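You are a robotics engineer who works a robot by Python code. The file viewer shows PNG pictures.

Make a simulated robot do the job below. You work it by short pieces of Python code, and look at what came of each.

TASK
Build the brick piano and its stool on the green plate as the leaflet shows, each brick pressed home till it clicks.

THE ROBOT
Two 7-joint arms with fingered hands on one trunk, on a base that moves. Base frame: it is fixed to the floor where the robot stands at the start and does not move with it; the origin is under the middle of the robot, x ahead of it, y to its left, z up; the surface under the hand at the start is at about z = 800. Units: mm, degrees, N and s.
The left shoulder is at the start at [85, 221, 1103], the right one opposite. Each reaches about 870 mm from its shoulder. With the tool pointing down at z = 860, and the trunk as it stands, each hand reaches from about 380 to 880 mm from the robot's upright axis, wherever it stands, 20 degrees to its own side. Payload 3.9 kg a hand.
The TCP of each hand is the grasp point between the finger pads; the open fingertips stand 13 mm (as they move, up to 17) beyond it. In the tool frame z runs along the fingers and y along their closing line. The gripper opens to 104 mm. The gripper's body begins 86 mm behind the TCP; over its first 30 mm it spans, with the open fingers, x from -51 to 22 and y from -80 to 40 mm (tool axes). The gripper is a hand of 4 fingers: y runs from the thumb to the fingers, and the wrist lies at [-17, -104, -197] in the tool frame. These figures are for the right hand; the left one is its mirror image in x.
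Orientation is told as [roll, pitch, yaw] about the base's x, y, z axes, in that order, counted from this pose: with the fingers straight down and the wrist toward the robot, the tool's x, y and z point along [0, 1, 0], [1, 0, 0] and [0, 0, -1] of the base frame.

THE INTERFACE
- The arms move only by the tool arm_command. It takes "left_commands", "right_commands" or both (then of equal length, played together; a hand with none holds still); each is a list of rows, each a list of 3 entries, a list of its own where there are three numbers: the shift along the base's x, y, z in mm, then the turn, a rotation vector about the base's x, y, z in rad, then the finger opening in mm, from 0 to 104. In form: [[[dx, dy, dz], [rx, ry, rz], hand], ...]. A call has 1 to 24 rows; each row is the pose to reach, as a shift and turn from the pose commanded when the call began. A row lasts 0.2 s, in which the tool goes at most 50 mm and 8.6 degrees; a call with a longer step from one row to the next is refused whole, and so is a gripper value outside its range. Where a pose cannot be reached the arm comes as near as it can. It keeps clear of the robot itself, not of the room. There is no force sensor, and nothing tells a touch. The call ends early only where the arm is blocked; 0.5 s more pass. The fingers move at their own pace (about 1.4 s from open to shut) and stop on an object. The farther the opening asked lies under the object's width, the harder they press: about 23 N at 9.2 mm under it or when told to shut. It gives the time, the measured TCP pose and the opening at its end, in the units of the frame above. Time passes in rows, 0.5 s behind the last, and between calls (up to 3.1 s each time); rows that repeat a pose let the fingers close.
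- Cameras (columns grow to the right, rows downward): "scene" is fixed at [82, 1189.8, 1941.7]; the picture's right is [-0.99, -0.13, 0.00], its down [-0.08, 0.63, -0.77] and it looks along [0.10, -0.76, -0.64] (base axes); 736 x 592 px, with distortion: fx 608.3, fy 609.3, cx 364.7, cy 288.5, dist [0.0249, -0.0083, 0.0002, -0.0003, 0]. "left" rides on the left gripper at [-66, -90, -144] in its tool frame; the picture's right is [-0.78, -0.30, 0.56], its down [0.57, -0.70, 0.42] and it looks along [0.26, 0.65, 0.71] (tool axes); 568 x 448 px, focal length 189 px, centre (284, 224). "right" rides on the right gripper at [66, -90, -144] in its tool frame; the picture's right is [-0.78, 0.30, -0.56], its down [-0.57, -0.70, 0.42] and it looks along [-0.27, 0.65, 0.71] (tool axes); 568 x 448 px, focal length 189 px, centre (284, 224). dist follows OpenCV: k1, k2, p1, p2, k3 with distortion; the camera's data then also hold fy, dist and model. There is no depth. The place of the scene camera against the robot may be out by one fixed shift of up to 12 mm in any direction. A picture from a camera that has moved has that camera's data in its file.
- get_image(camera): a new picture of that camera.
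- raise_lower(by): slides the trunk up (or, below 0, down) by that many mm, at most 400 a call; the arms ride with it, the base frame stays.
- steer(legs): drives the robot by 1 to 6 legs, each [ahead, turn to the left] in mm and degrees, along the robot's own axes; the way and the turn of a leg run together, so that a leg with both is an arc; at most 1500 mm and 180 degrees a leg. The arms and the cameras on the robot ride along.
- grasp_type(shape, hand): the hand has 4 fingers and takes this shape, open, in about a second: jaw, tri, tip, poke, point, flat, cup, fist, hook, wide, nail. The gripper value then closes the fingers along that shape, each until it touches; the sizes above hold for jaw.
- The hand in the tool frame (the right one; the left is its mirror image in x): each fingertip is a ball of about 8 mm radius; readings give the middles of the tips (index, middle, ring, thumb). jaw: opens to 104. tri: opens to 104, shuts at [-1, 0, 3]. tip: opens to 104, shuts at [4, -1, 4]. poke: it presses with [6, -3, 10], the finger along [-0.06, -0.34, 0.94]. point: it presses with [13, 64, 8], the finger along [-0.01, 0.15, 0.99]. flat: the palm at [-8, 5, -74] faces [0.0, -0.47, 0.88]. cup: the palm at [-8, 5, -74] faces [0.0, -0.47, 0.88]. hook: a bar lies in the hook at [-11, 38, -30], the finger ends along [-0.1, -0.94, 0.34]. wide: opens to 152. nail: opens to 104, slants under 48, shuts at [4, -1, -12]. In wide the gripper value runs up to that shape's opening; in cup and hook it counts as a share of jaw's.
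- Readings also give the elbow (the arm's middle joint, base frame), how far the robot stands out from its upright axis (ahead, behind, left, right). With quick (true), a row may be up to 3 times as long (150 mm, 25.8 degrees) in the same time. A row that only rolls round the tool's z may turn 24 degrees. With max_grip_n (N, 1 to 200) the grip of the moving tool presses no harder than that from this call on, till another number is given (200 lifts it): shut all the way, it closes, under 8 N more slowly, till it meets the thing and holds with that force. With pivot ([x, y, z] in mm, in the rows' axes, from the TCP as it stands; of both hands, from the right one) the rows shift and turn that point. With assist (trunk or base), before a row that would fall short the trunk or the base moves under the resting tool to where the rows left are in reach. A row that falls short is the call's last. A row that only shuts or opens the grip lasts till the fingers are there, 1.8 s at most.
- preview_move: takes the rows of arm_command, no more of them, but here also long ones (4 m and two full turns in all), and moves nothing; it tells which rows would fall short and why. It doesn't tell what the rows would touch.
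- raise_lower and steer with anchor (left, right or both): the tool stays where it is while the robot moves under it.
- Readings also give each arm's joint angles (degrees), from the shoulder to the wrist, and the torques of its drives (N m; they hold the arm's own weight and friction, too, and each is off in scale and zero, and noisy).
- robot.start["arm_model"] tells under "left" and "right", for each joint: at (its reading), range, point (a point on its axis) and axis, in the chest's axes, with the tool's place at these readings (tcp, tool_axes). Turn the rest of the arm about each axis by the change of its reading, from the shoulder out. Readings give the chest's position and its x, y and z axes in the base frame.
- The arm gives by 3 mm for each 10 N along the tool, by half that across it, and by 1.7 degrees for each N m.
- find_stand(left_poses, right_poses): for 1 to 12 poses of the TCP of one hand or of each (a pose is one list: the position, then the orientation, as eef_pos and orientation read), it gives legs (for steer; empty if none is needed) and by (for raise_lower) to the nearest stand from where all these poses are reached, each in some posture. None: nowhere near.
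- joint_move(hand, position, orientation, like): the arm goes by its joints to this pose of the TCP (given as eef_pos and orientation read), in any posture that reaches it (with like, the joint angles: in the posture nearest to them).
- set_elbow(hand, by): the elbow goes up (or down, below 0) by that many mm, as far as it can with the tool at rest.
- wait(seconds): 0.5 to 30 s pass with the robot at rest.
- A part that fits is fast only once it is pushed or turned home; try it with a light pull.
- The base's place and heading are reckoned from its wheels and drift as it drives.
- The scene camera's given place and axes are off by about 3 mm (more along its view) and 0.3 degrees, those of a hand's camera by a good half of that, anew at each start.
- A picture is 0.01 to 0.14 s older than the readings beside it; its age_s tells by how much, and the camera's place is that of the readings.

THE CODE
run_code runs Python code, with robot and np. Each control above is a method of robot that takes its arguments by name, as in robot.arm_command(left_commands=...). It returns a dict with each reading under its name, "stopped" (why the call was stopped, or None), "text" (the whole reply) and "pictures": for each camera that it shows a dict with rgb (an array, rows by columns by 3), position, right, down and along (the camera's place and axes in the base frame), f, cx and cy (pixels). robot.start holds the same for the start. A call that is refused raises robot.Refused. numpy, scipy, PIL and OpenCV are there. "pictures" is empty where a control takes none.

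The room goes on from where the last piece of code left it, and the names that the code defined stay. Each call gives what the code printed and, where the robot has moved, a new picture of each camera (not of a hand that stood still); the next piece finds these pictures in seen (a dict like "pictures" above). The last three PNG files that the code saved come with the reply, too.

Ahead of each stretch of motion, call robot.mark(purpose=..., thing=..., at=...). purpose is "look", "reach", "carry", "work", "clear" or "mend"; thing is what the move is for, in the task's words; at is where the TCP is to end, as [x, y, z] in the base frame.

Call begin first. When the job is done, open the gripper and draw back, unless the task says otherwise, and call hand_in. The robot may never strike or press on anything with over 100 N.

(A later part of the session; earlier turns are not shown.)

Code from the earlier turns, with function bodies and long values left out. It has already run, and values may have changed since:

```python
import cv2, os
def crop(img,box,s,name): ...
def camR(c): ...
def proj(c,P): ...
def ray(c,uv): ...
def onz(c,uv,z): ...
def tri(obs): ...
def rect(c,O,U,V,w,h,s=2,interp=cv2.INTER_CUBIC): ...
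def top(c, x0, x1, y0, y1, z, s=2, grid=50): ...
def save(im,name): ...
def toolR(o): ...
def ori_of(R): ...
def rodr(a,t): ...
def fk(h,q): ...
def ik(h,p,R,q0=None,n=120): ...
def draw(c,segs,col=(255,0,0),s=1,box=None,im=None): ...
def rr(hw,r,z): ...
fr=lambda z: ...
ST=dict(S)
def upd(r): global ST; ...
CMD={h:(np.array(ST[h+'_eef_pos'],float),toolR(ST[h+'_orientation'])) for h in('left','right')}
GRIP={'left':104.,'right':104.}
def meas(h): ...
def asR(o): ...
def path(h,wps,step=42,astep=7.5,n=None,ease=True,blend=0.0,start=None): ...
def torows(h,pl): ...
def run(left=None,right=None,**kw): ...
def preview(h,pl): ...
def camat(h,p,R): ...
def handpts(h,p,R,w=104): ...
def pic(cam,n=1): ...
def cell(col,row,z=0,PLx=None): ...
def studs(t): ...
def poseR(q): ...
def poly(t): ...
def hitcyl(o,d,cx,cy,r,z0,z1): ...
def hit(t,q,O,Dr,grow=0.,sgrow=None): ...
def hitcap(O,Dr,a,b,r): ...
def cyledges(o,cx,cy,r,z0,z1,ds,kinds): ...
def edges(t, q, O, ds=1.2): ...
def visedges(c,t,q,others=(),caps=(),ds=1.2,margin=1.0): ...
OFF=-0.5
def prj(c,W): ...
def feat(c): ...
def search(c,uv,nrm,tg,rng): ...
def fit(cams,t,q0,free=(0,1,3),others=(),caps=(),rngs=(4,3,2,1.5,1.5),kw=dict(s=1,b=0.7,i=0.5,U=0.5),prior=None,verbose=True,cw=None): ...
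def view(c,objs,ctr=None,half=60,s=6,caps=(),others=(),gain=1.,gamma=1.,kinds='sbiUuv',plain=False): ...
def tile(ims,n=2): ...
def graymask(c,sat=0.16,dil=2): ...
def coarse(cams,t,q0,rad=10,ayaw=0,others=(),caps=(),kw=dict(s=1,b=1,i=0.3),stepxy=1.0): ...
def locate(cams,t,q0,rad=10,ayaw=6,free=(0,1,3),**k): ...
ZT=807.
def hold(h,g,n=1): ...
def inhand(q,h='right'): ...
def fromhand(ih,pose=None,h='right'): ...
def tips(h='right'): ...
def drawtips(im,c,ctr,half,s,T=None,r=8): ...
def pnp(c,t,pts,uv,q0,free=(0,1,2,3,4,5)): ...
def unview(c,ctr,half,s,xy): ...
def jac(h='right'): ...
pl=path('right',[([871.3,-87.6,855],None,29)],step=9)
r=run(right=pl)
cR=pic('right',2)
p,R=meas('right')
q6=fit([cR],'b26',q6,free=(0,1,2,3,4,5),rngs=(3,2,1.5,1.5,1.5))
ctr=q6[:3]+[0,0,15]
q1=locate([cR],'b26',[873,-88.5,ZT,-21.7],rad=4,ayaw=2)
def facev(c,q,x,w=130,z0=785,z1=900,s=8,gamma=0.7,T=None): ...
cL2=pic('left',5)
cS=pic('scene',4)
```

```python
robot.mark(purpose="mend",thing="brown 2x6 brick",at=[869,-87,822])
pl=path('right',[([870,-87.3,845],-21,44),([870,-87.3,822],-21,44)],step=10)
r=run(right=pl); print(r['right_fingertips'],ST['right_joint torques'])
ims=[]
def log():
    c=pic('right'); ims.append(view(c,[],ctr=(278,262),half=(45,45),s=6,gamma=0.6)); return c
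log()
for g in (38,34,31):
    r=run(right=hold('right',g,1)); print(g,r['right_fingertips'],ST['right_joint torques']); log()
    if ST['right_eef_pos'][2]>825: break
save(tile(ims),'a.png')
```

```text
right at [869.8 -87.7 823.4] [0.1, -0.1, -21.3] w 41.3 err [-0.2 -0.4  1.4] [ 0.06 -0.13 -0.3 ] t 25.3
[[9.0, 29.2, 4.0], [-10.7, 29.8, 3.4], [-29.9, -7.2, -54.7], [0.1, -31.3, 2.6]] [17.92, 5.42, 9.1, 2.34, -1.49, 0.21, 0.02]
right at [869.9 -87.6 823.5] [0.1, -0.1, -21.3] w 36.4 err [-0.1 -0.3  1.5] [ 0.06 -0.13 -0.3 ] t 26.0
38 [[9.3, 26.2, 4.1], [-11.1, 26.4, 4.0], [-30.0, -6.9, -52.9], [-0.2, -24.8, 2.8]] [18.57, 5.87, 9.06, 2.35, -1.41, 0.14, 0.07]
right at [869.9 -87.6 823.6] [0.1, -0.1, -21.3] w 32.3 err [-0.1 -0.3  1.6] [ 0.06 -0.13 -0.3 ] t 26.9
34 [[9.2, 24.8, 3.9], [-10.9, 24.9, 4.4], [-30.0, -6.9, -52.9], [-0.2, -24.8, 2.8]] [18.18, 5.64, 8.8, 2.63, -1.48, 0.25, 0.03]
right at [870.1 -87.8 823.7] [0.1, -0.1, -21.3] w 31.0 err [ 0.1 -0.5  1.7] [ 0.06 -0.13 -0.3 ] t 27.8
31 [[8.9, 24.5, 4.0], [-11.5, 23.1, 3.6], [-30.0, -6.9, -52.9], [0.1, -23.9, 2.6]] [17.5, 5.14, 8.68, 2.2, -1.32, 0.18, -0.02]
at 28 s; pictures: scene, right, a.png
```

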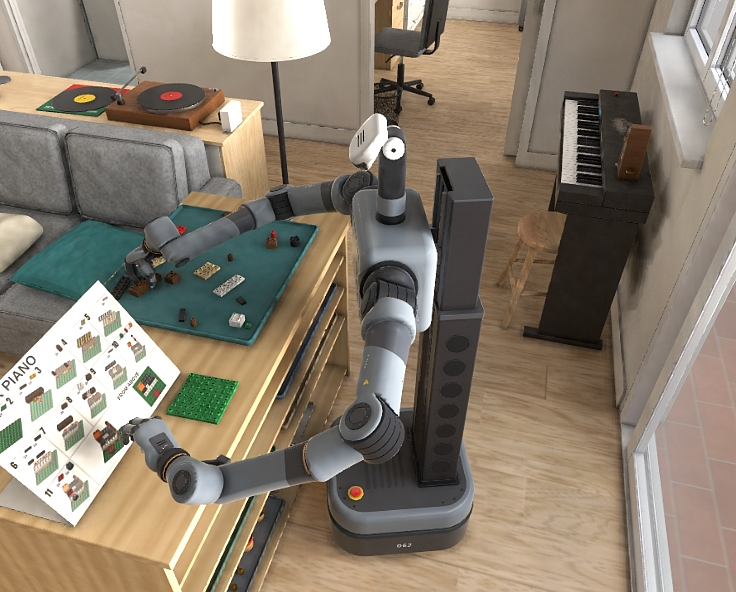

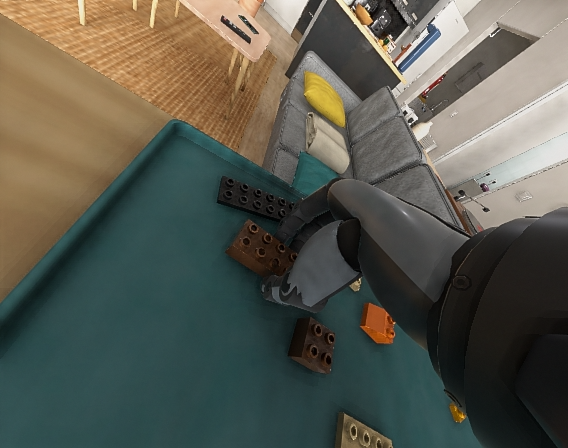

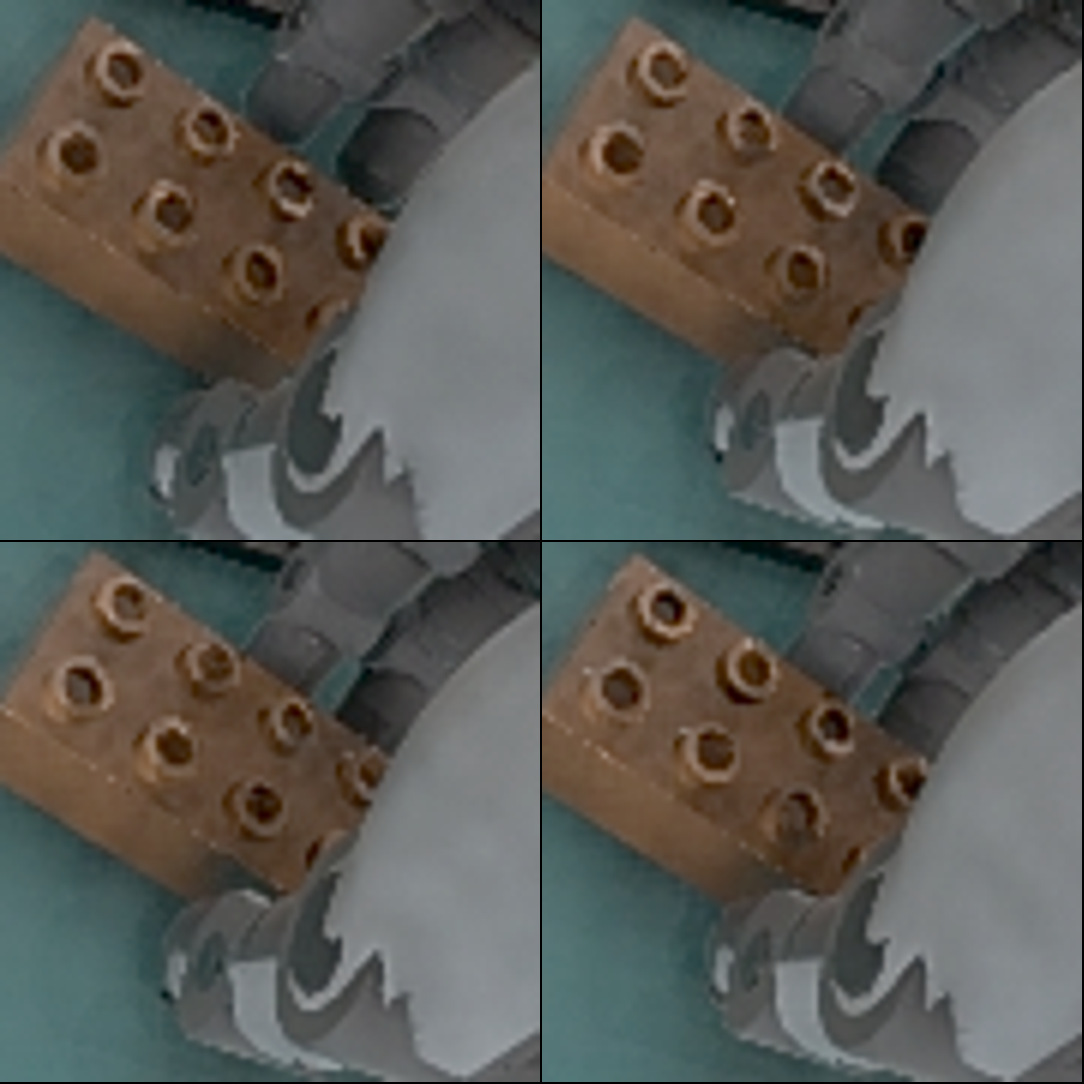

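```python
ims=ims[-1:]
for g in (27.9,):
    r=run(right=hold('right',g,1)); print(g,r['right_fingertips'],ST['right_joint torques']); log()
save(tile(ims),'a.png')
```

```text
right at [870.  -88.4 828. ] [0.2, -0.4, -21.3] w 27.4 err [ 0.  -1.1  6. ] [ 0.04 -0.45 -0.3 ] t 28.9
27.9 [[8.4, 22.1, 3.8], [-11.3, 21.2, 4.3], [-30.5, -7.0, -58.9], [0.0, -21.5, 3.5]] [14.05, 3.27, 5.82, 2.65, 0.01, -0.08, -0.05]
at 29 s; pictures: scene, right, a.png
```

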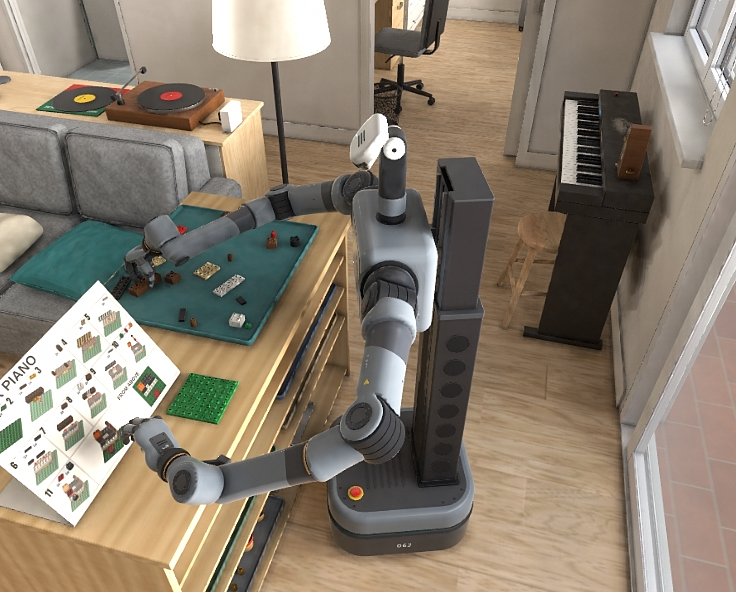

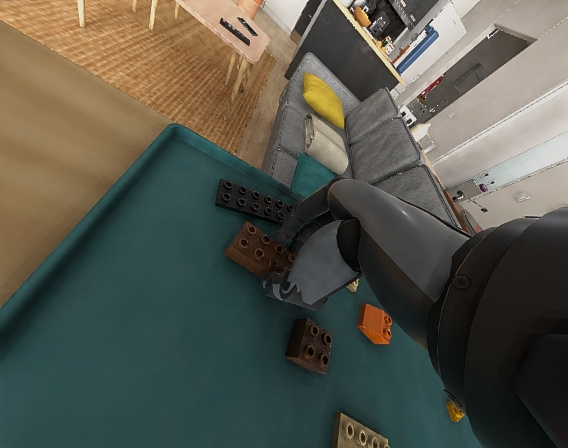

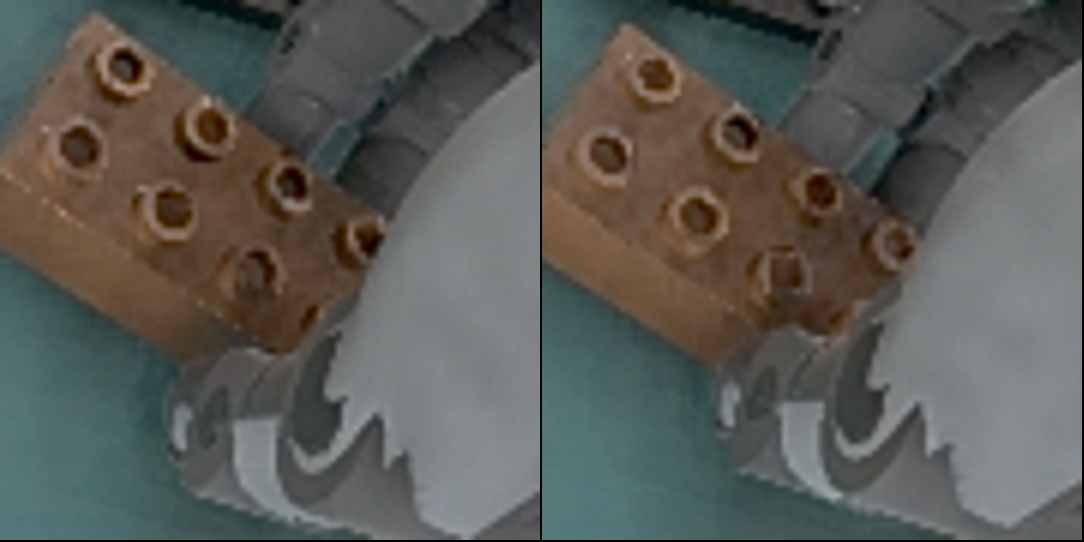

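```python
pl=hold('right',44,1)+path('right',[([870,-87.3,852],-21,44)],step=18,start=(*CMD['right'],44))
r=run(right=pl)
r=upd(robot.grasp_type(shape='nail',hand='right')); print(r['right_fingertips'],r['right_width'],r['right_eef_pos']); GRIP['right']=104
r=run(right=path('right',[([869,-91,846],-21,44)],n=1)+[(np.array([869,-91,846.]),asR(-21),44)]*3); print(r['right_fingertips'])
cR=pic('right',2); cR['mask']=graymask(cR,0.22)
q1=locate([cR],'b26',[870,-87.5,ZT,-21],rad=5,ayaw=2)
print((tips()-q1[:3])@poseR(q1))
ctr=q1[:3]+[0,0,25]
save(drawtips(view(cR,[('b26',q1)],ctr=ctr,half=(60,55),s=10,gamma=0.6),cR,ctr,(60,55),10),'a.png')
save(facev(pic('left',5),q1,-15.85,T=tips(),z1=920),'b.png')
```

```text
right at [869.4 -90.  852.9] [0.0, 0.0, -21.2] w 42.3 err [-0.6 -2.7  0.9] [ 0.   0.  -0.2] t 30.8
[[13.2, 57.0, 3.3], [-11.1, -2.5, -43.0], [-30.3, -6.8, -54.1], [0.6, -58.5, 1.0]] 90.7 [869.3, -90.5, 852.7]
right at [868.6 -94.2 847.6] [0.0, 0.0, -21.2] w 47.0 err [-0.4 -3.2  1.6] [ 0.   0.  -0.2] t 33.3
[[9.2, 29.9, -11.3], [-11.4, -3.4, -45.7], [-30.3, -6.8, -54.1], [0.0, -31.3, -11.7]]
b26 [871.01 -87.15 807.   -22.54   0.     0.  ] n 206 inl 0.81 sd [0.22 0.26 0.48]
[[ 30.16   2.46  51.9 ]
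 [ -2.65 -18.91  86.3 ]
 [ -5.61 -37.88  94.7 ]
 [-30.81  -8.16  52.3 ]]
at 33 s; pictures: scene, right, a.png, b.png
```

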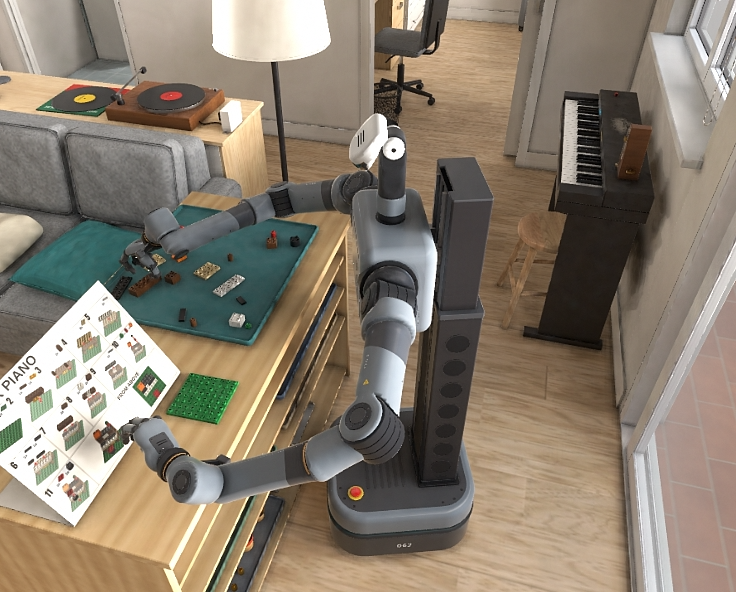

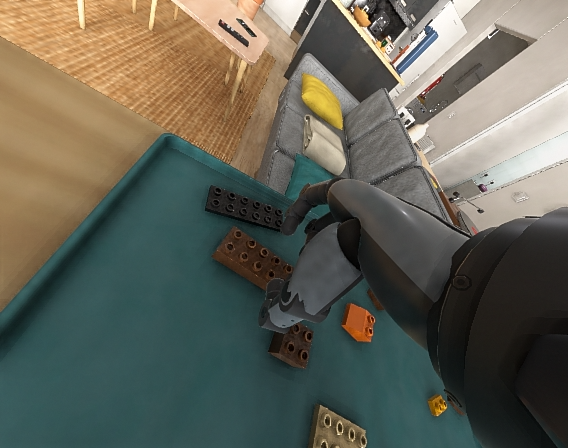

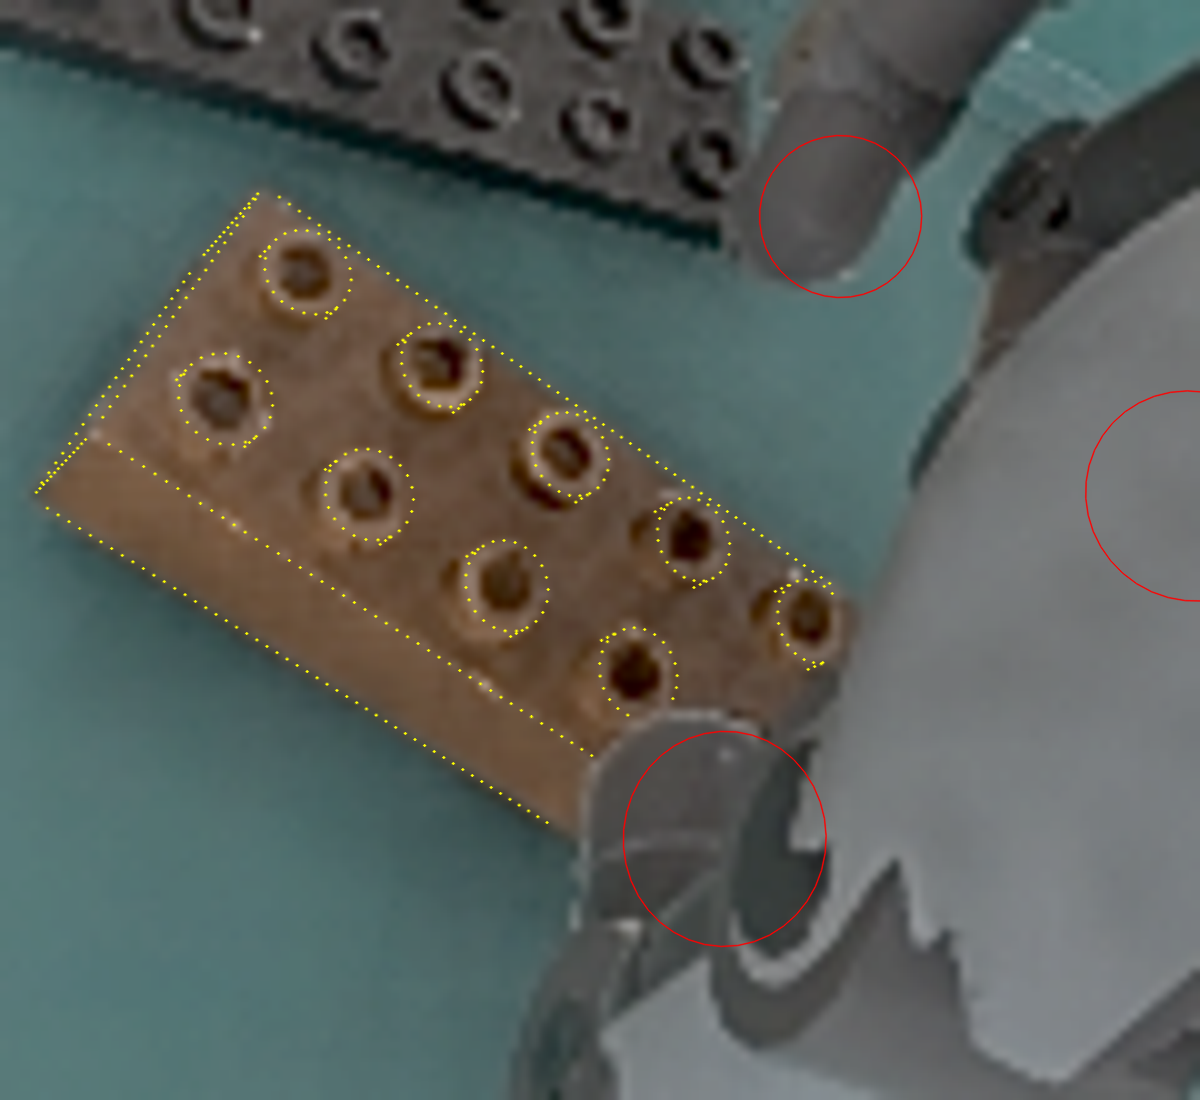

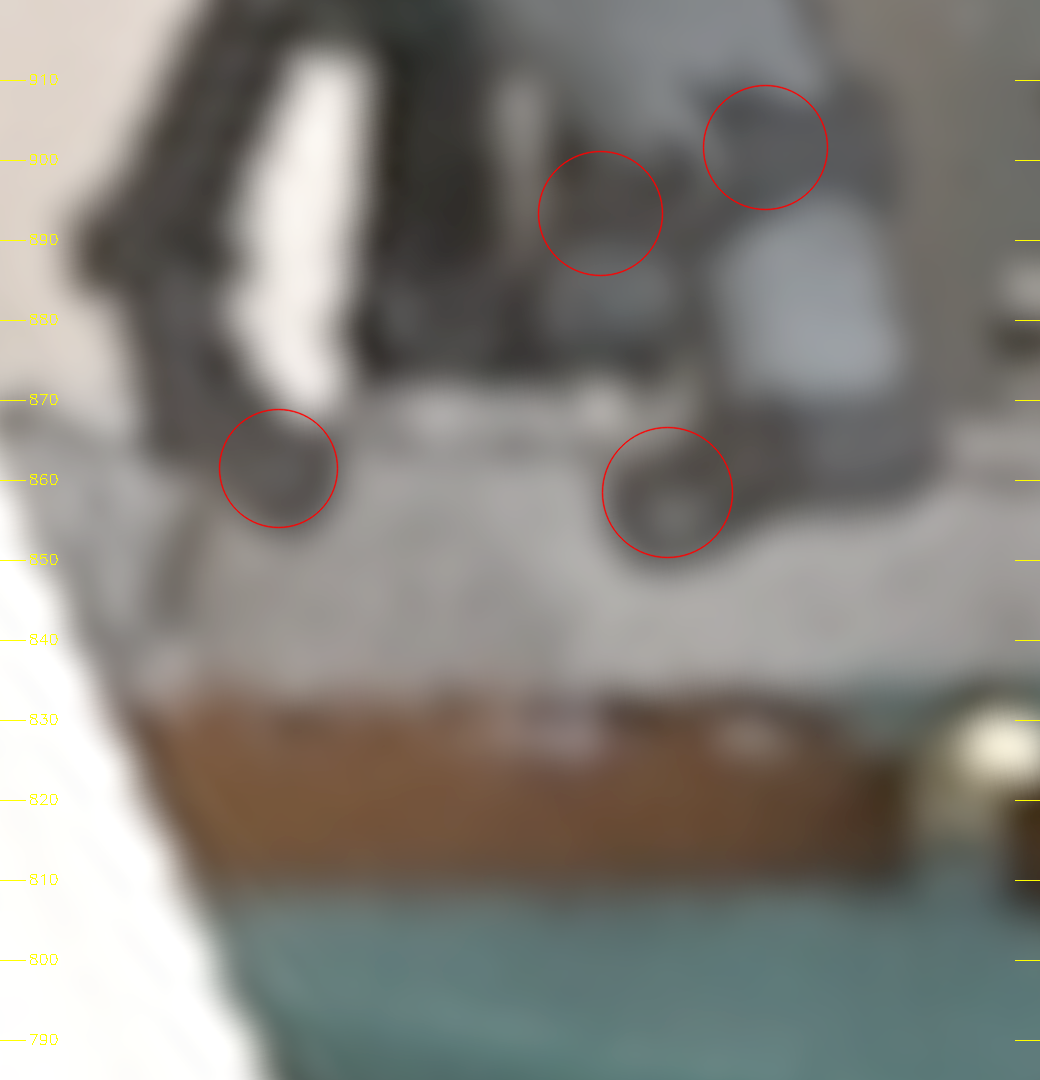

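```python
NC=np.array([4.,-0.7,-11.5])   # pinch centre in tool frame (nail)
def pinchpose(pt,az,skew=9.5,nc=None):
    R=asR(az-skew); return np.array(pt,float)-R@(NC if nc is None else nc),R
def grab(note=''):
    global cR
    cR=pic('right',2); cR['mask']=graymask(cR,0.22); return cR
robot.mark(purpose="reach",thing="brown 2x6 brick",at=[870,-91,809])
p,R=pinchpose([871,-87.2,ZT+13.5],-22); p=p+[0.4,2,-1]
pl=path('right',[(p+[0,0,20],R,44),(p,R,44)],step=11,blend=0.3)
r=run(right=pl); print(r['right_fingertips'],ST['right_joint torques'])
grab(); q1=locate([cR],'b26',q1,rad=4,ayaw=2); print((tips()-q1[:3])@poseR(q1))
ctr=q1[:3]+[0,0,15]
save(drawtips(view(cR,[('b26',q1)],ctr=ctr,half=(60,55),s=10,gamma=0.6),cR,ctr,(60,55),10),'a.png')
save(facev(pic('left',4),q1,-15.85,T=tips(),z1=880),'b.png')
```

```text
right at [870.2 -88.2 809.6] [0.0, -0.1, -31.6] w 44.2 err [0.29 0.78 1.6 ] [-0.05 -0.09 -0.1 ] t 34.6
[[9.8, 29.2, -11.2], [-10.5, -4.7, -46.1], [-30.3, -6.8, -54.1], [0.8, -30.7, -12.8]] [18.11, 4.68, 8.0, 2.48, -1.15, -0.03, 0.05]
b26 [871.67 -88.07 807.   -22.51   0.     0.  ] n 128 inl 0.94 sd [0.38 0.32 0.71]
[[ 29.05   4.38  13.85]
 [ -7.69 -10.3   48.69]
 [-12.9  -29.51  56.69]
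 [-31.52   4.96  15.35]]
at 35 s; pictures: scene, right, a.png, b.png
```

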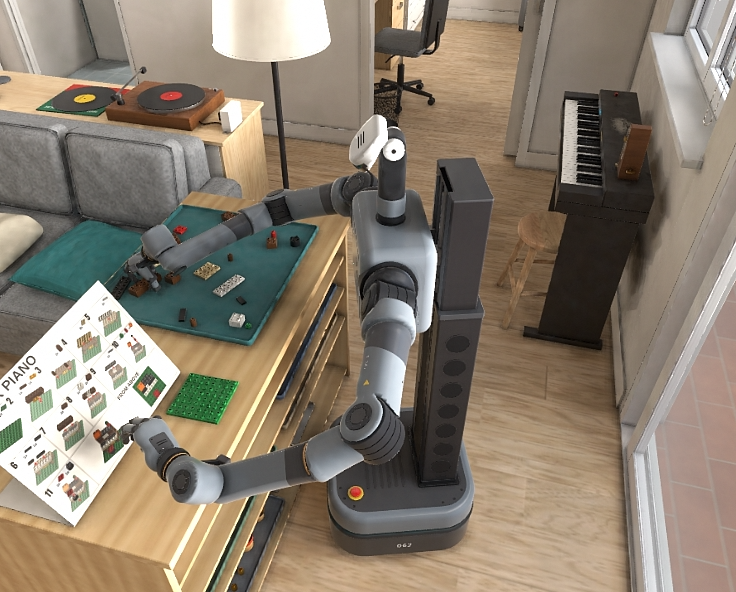

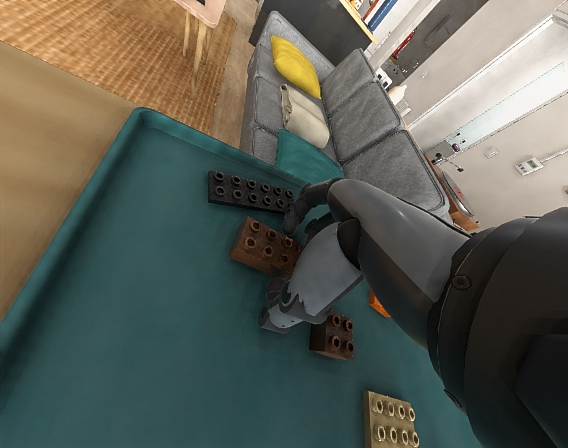

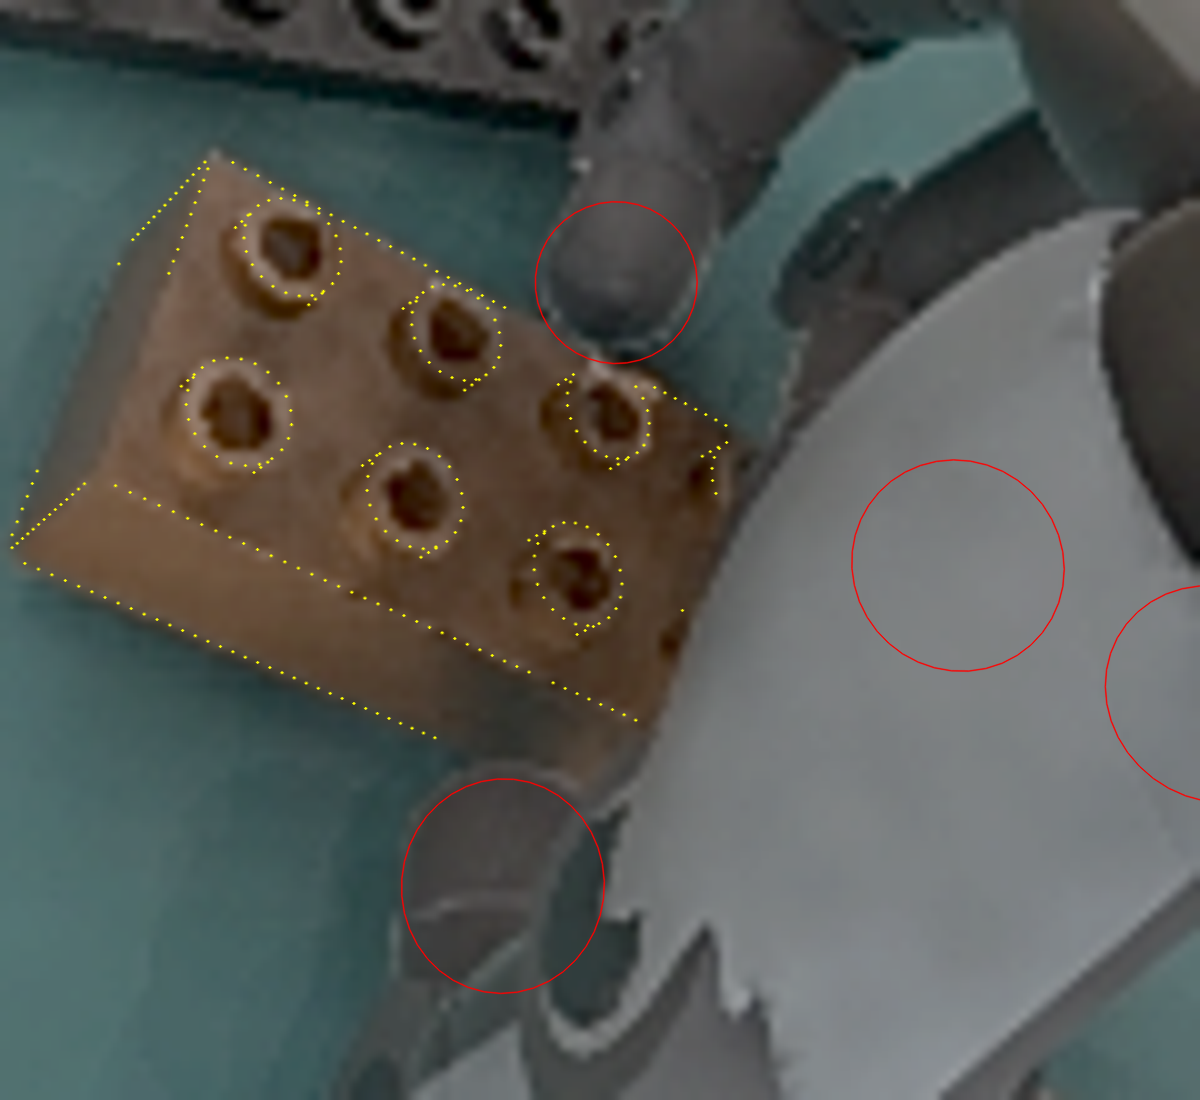

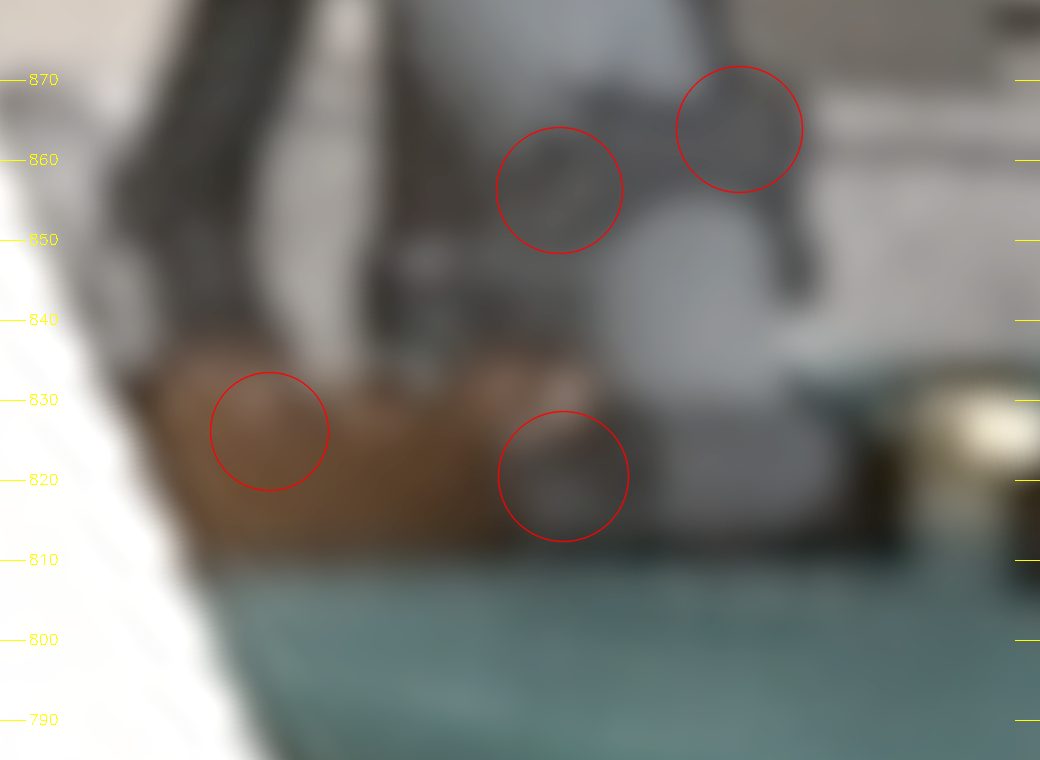

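```python
p=CMD['right'][0]+poseR(q1)@[1,-4.5,-1]
pl=[(p,CMD['right'][1],44),(p,CMD['right'][1],0)]
r=run(right=pl,max_grip_n=5); print(r['right_fingertips'],ST['right_joint torques'])
grab(); q1=locate([cR],'b26',q1,rad=4,ayaw=4); print((tips()-q1[:3])@poseR(q1))
ctr=q1[:3]+[0,0,15]
save(drawtips(view(cR,[('b26',q1)],ctr=ctr,half=(60,55),s=10,gamma=0.6),cR,ctr,(60,55),10),'a.png')
```

```text
right at [868.5 -92.4 808.7] [-0.1, 0.0, -31.5] w 24.4 err [-0.61  1.12  1.7 ] [-0.09  0.05 -0.  ] t 36.1
[[9.2, 18.5, -11.1], [-10.5, -4.7, -46.1], [-30.3, -6.8, -54.1], [-0.2, -24.0, -13.4]] [15.65, 5.51, 7.22, 1.45, -0.96, -0.18, 0.01]
b26 [869.91 -87.39 807.   -22.67   0.     0.  ] n 128 inl 0.89 sd [0.35 0.3  0.67]
[[ 20.32   1.11  12.78]
 [ -5.61 -14.74  47.82]
 [-10.72 -33.97  55.85]
 [-23.11  -1.66  15.1 ]]
at 36 s; pictures: scene, right, a.png
```

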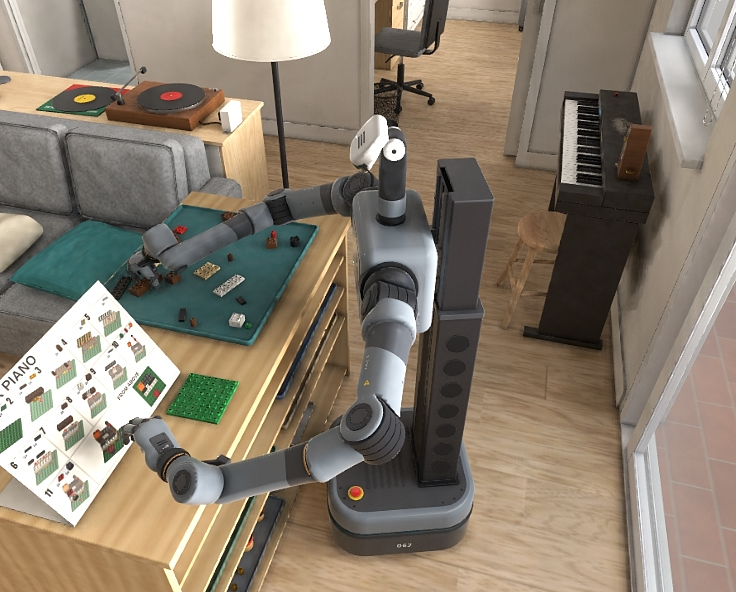

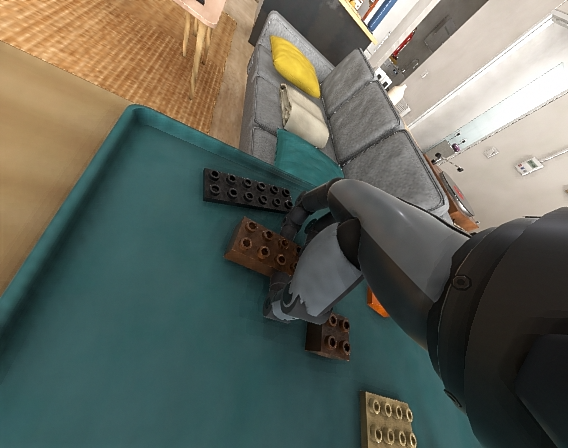

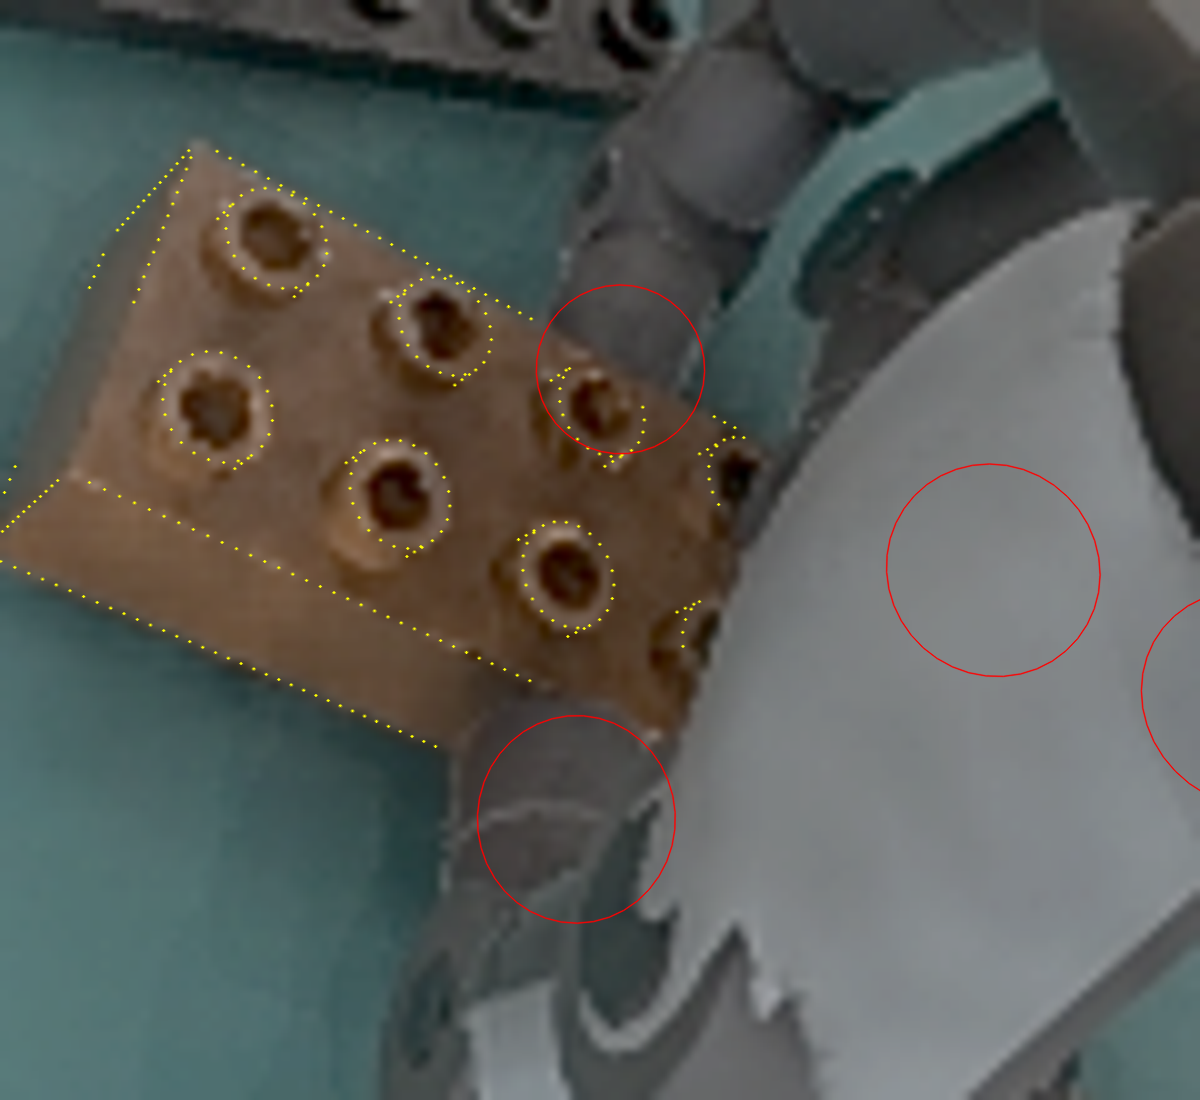

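```python
IH0=inhand(q1)
robot.mark(purpose="carry",thing="brown 2x6 brick",at=[599,283,825])
p=CMD['right'][0]
r=run(right=path('right',[(p+[0,0,38],None,0)],step=9)); print(r['right_fingertips'],ST['right_joint torques'])
grab(); q6=fromhand(IH0); print(q6)
q6=fit([cR],'b26',q6,free=(0,1,2,3,4,5),rngs=(4,3,2,1.5,1.5),prior={2:2})
print((tips()-q6[:3])@poseR(q6))
ctr=q6[:3]+[0,0,15]
save(drawtips(view(cR,[('b26',q6)],ctr=ctr,half=(60,55),s=10,gamma=0.6),cR,ctr,(60,55),10),'a.png')
save(facev(pic('left',4),q6,-15.85,T=tips(),z1=900),'b.png')
```

```text
right at [867.2 -94.3 846.9] [0.0, 0.0, -31.5] w 15.5 err [-1.91 -0.78  1.9 ] [ 0.  0. -0.] t 37.8
[[7.9, 12.9, -11.4], [-11.8, -3.0, -52.8], [-30.0, -5.0, -60.7], [-0.3, -19.5, -12.5]] [19.08, 5.78, 8.39, 2.83, -1.5, 0.16, -0.01]
[868.61 -89.29 845.21 -22.67   0.1   -0.02]
b26 [868.72 -88.76 845.22 -14.52   2.82   9.6 ] n 81 inl 0.85 sd [0.62 0.74 1.33 1.01 1.53 1.7 ]
[[ 12.17  -1.21  15.4 ]
 [-15.4  -13.55  53.38]
 [-23.84 -30.03  60.78]
 [-20.92   0.19  10.85]]
at 38 s; pictures: scene, right, a.png, b.png
```

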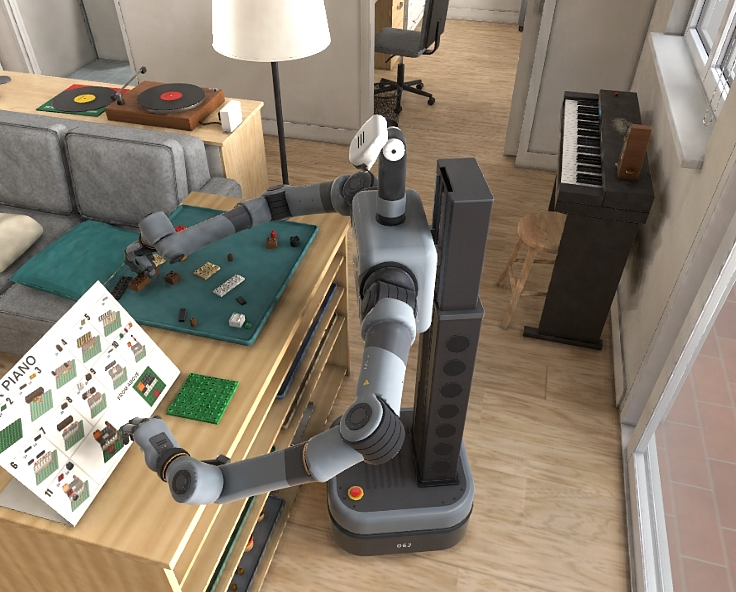

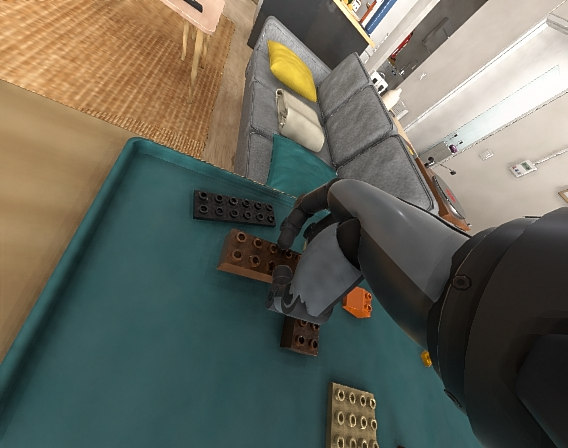

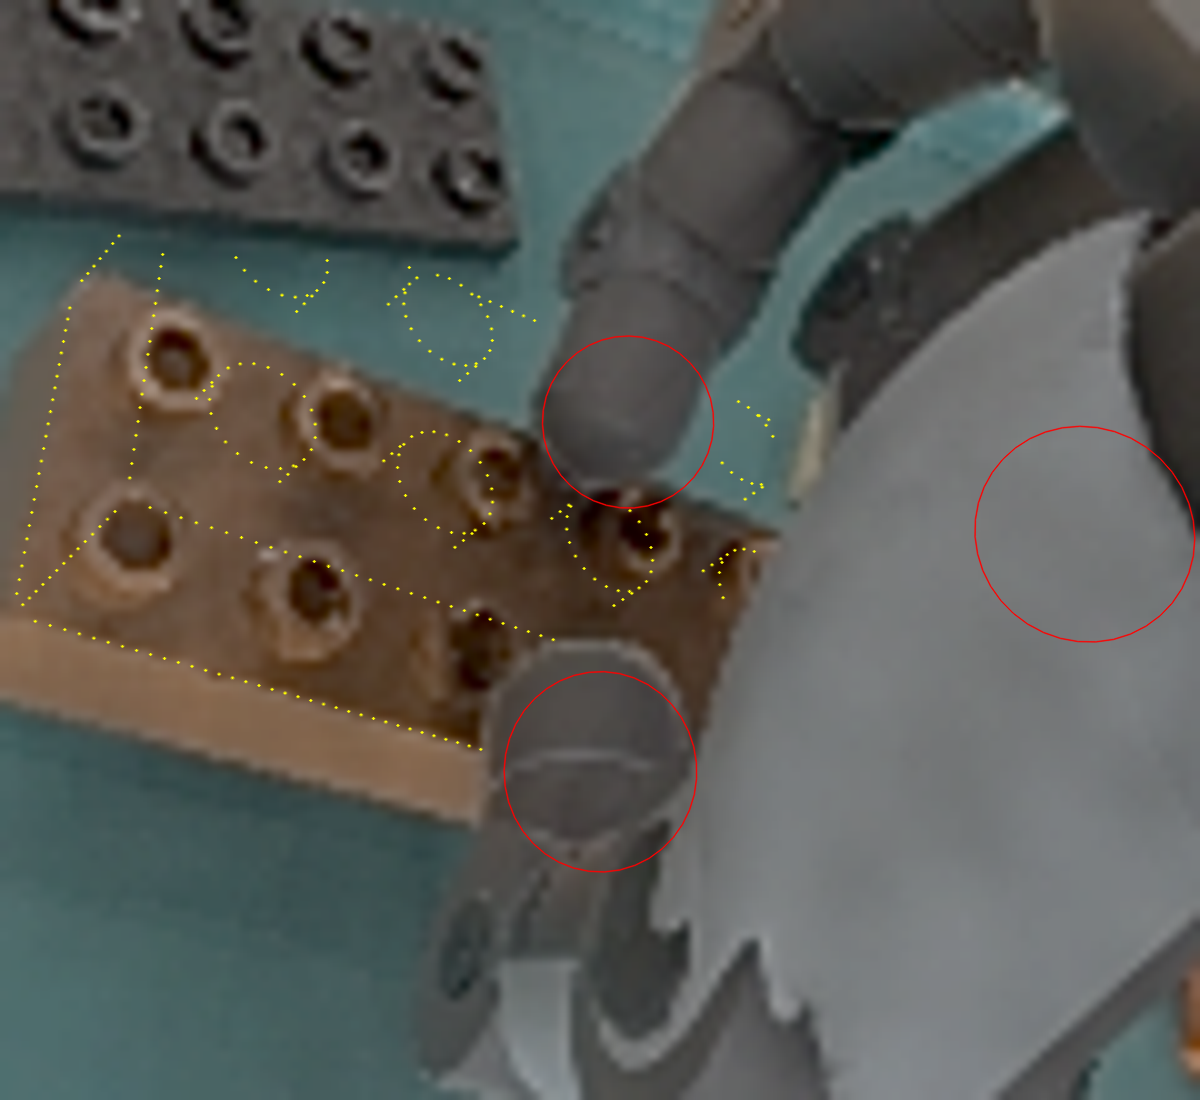

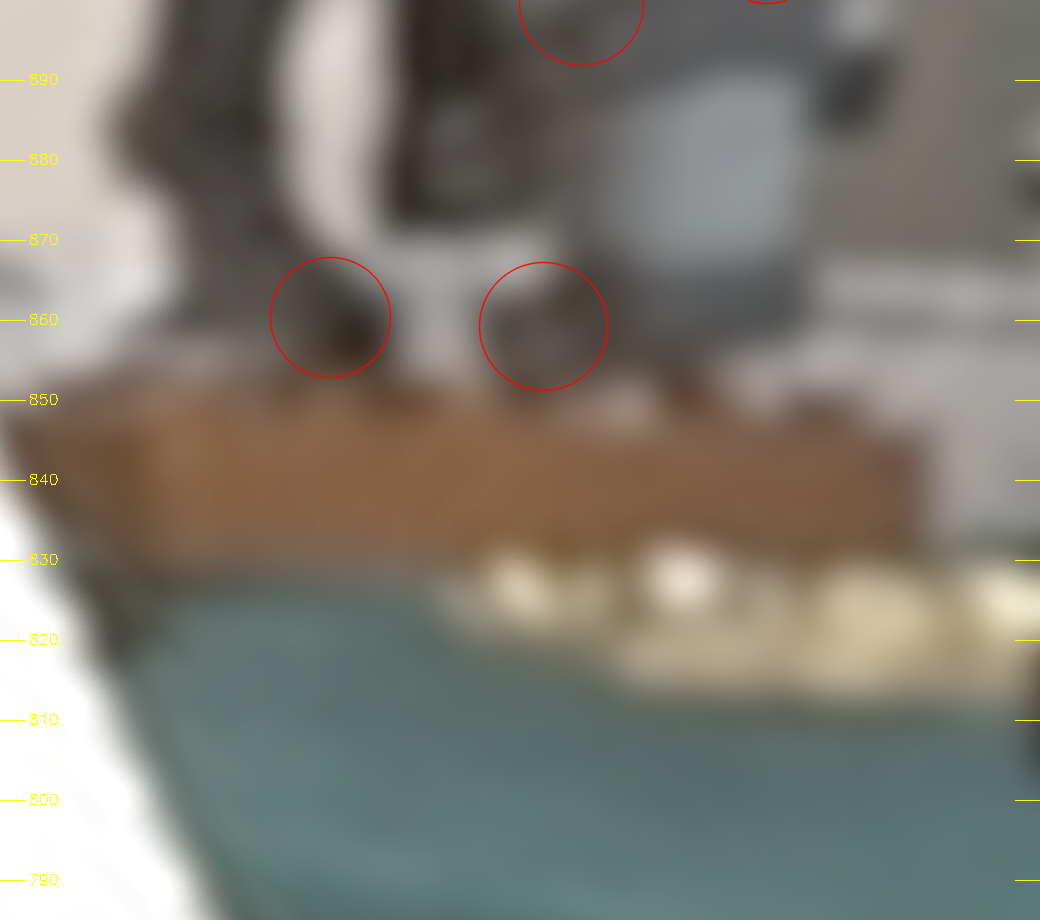

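```python
uv=unview(cR,ctr,(60,55),10,[(175,358),(345,418),(500,472),(645,528),(135,538),(318,592),(480,648),(105,270)])
pts=[(8,40,23.5),(8,24,23.5),(8,8,23.5),(8,-8,23.5),(-8,40,23.5),(-8,24,23.5),(-8,8,23.5),(15.85,47.85,19.2)]
q6=pnp(cR,'b26',pts,uv,[866,-89,829,-16,0,0])
cL2=pic('left',5); cL2['mask']=None
q7=fit([cR],'b26',q6,free=(0,1,2,3,4,5),rngs=(3,2,1.5,1.5))
print((tips()-q7[:3])@poseR(q7))
ctr=q7[:3]+[0,0,15]
save(drawtips(view(cR,[('b26',q7)],ctr=ctr,half=(60,55),s=10,gamma=0.6),cR,ctr,(60,55),10),'a.png')
save(drawtips(view(cL2,[('b26',q7)],ctr=ctr,half=(30,30),s=18,gamma=0.7,kinds='sbiU'),cL2,ctr,(30,30),18),'b.png')
cS=pic('scene',4)
save(view(cS,[],ctr=ctr+[13,0,15],half=(30,30),s=18,gamma=0.7),'c.png')
```

```text
pnp [869.88 -90.14 827.92 -16.18  -0.89  -2.9 ] rms 0.3249450098549616
b26 [868.67 -88.79 828.21 -15.78   0.22   1.16] n 160 inl 0.98 sd [0.59 0.46 1.23 0.8  1.55 1.02]
[[ 14.03  -1.47  30.38]
 [ -7.44 -15.97  71.41]
 [-14.46 -32.92  79.24]
 [-19.39  -0.59  30.8 ]]
at 38 s; pictures: a.png, b.png, c.png
```

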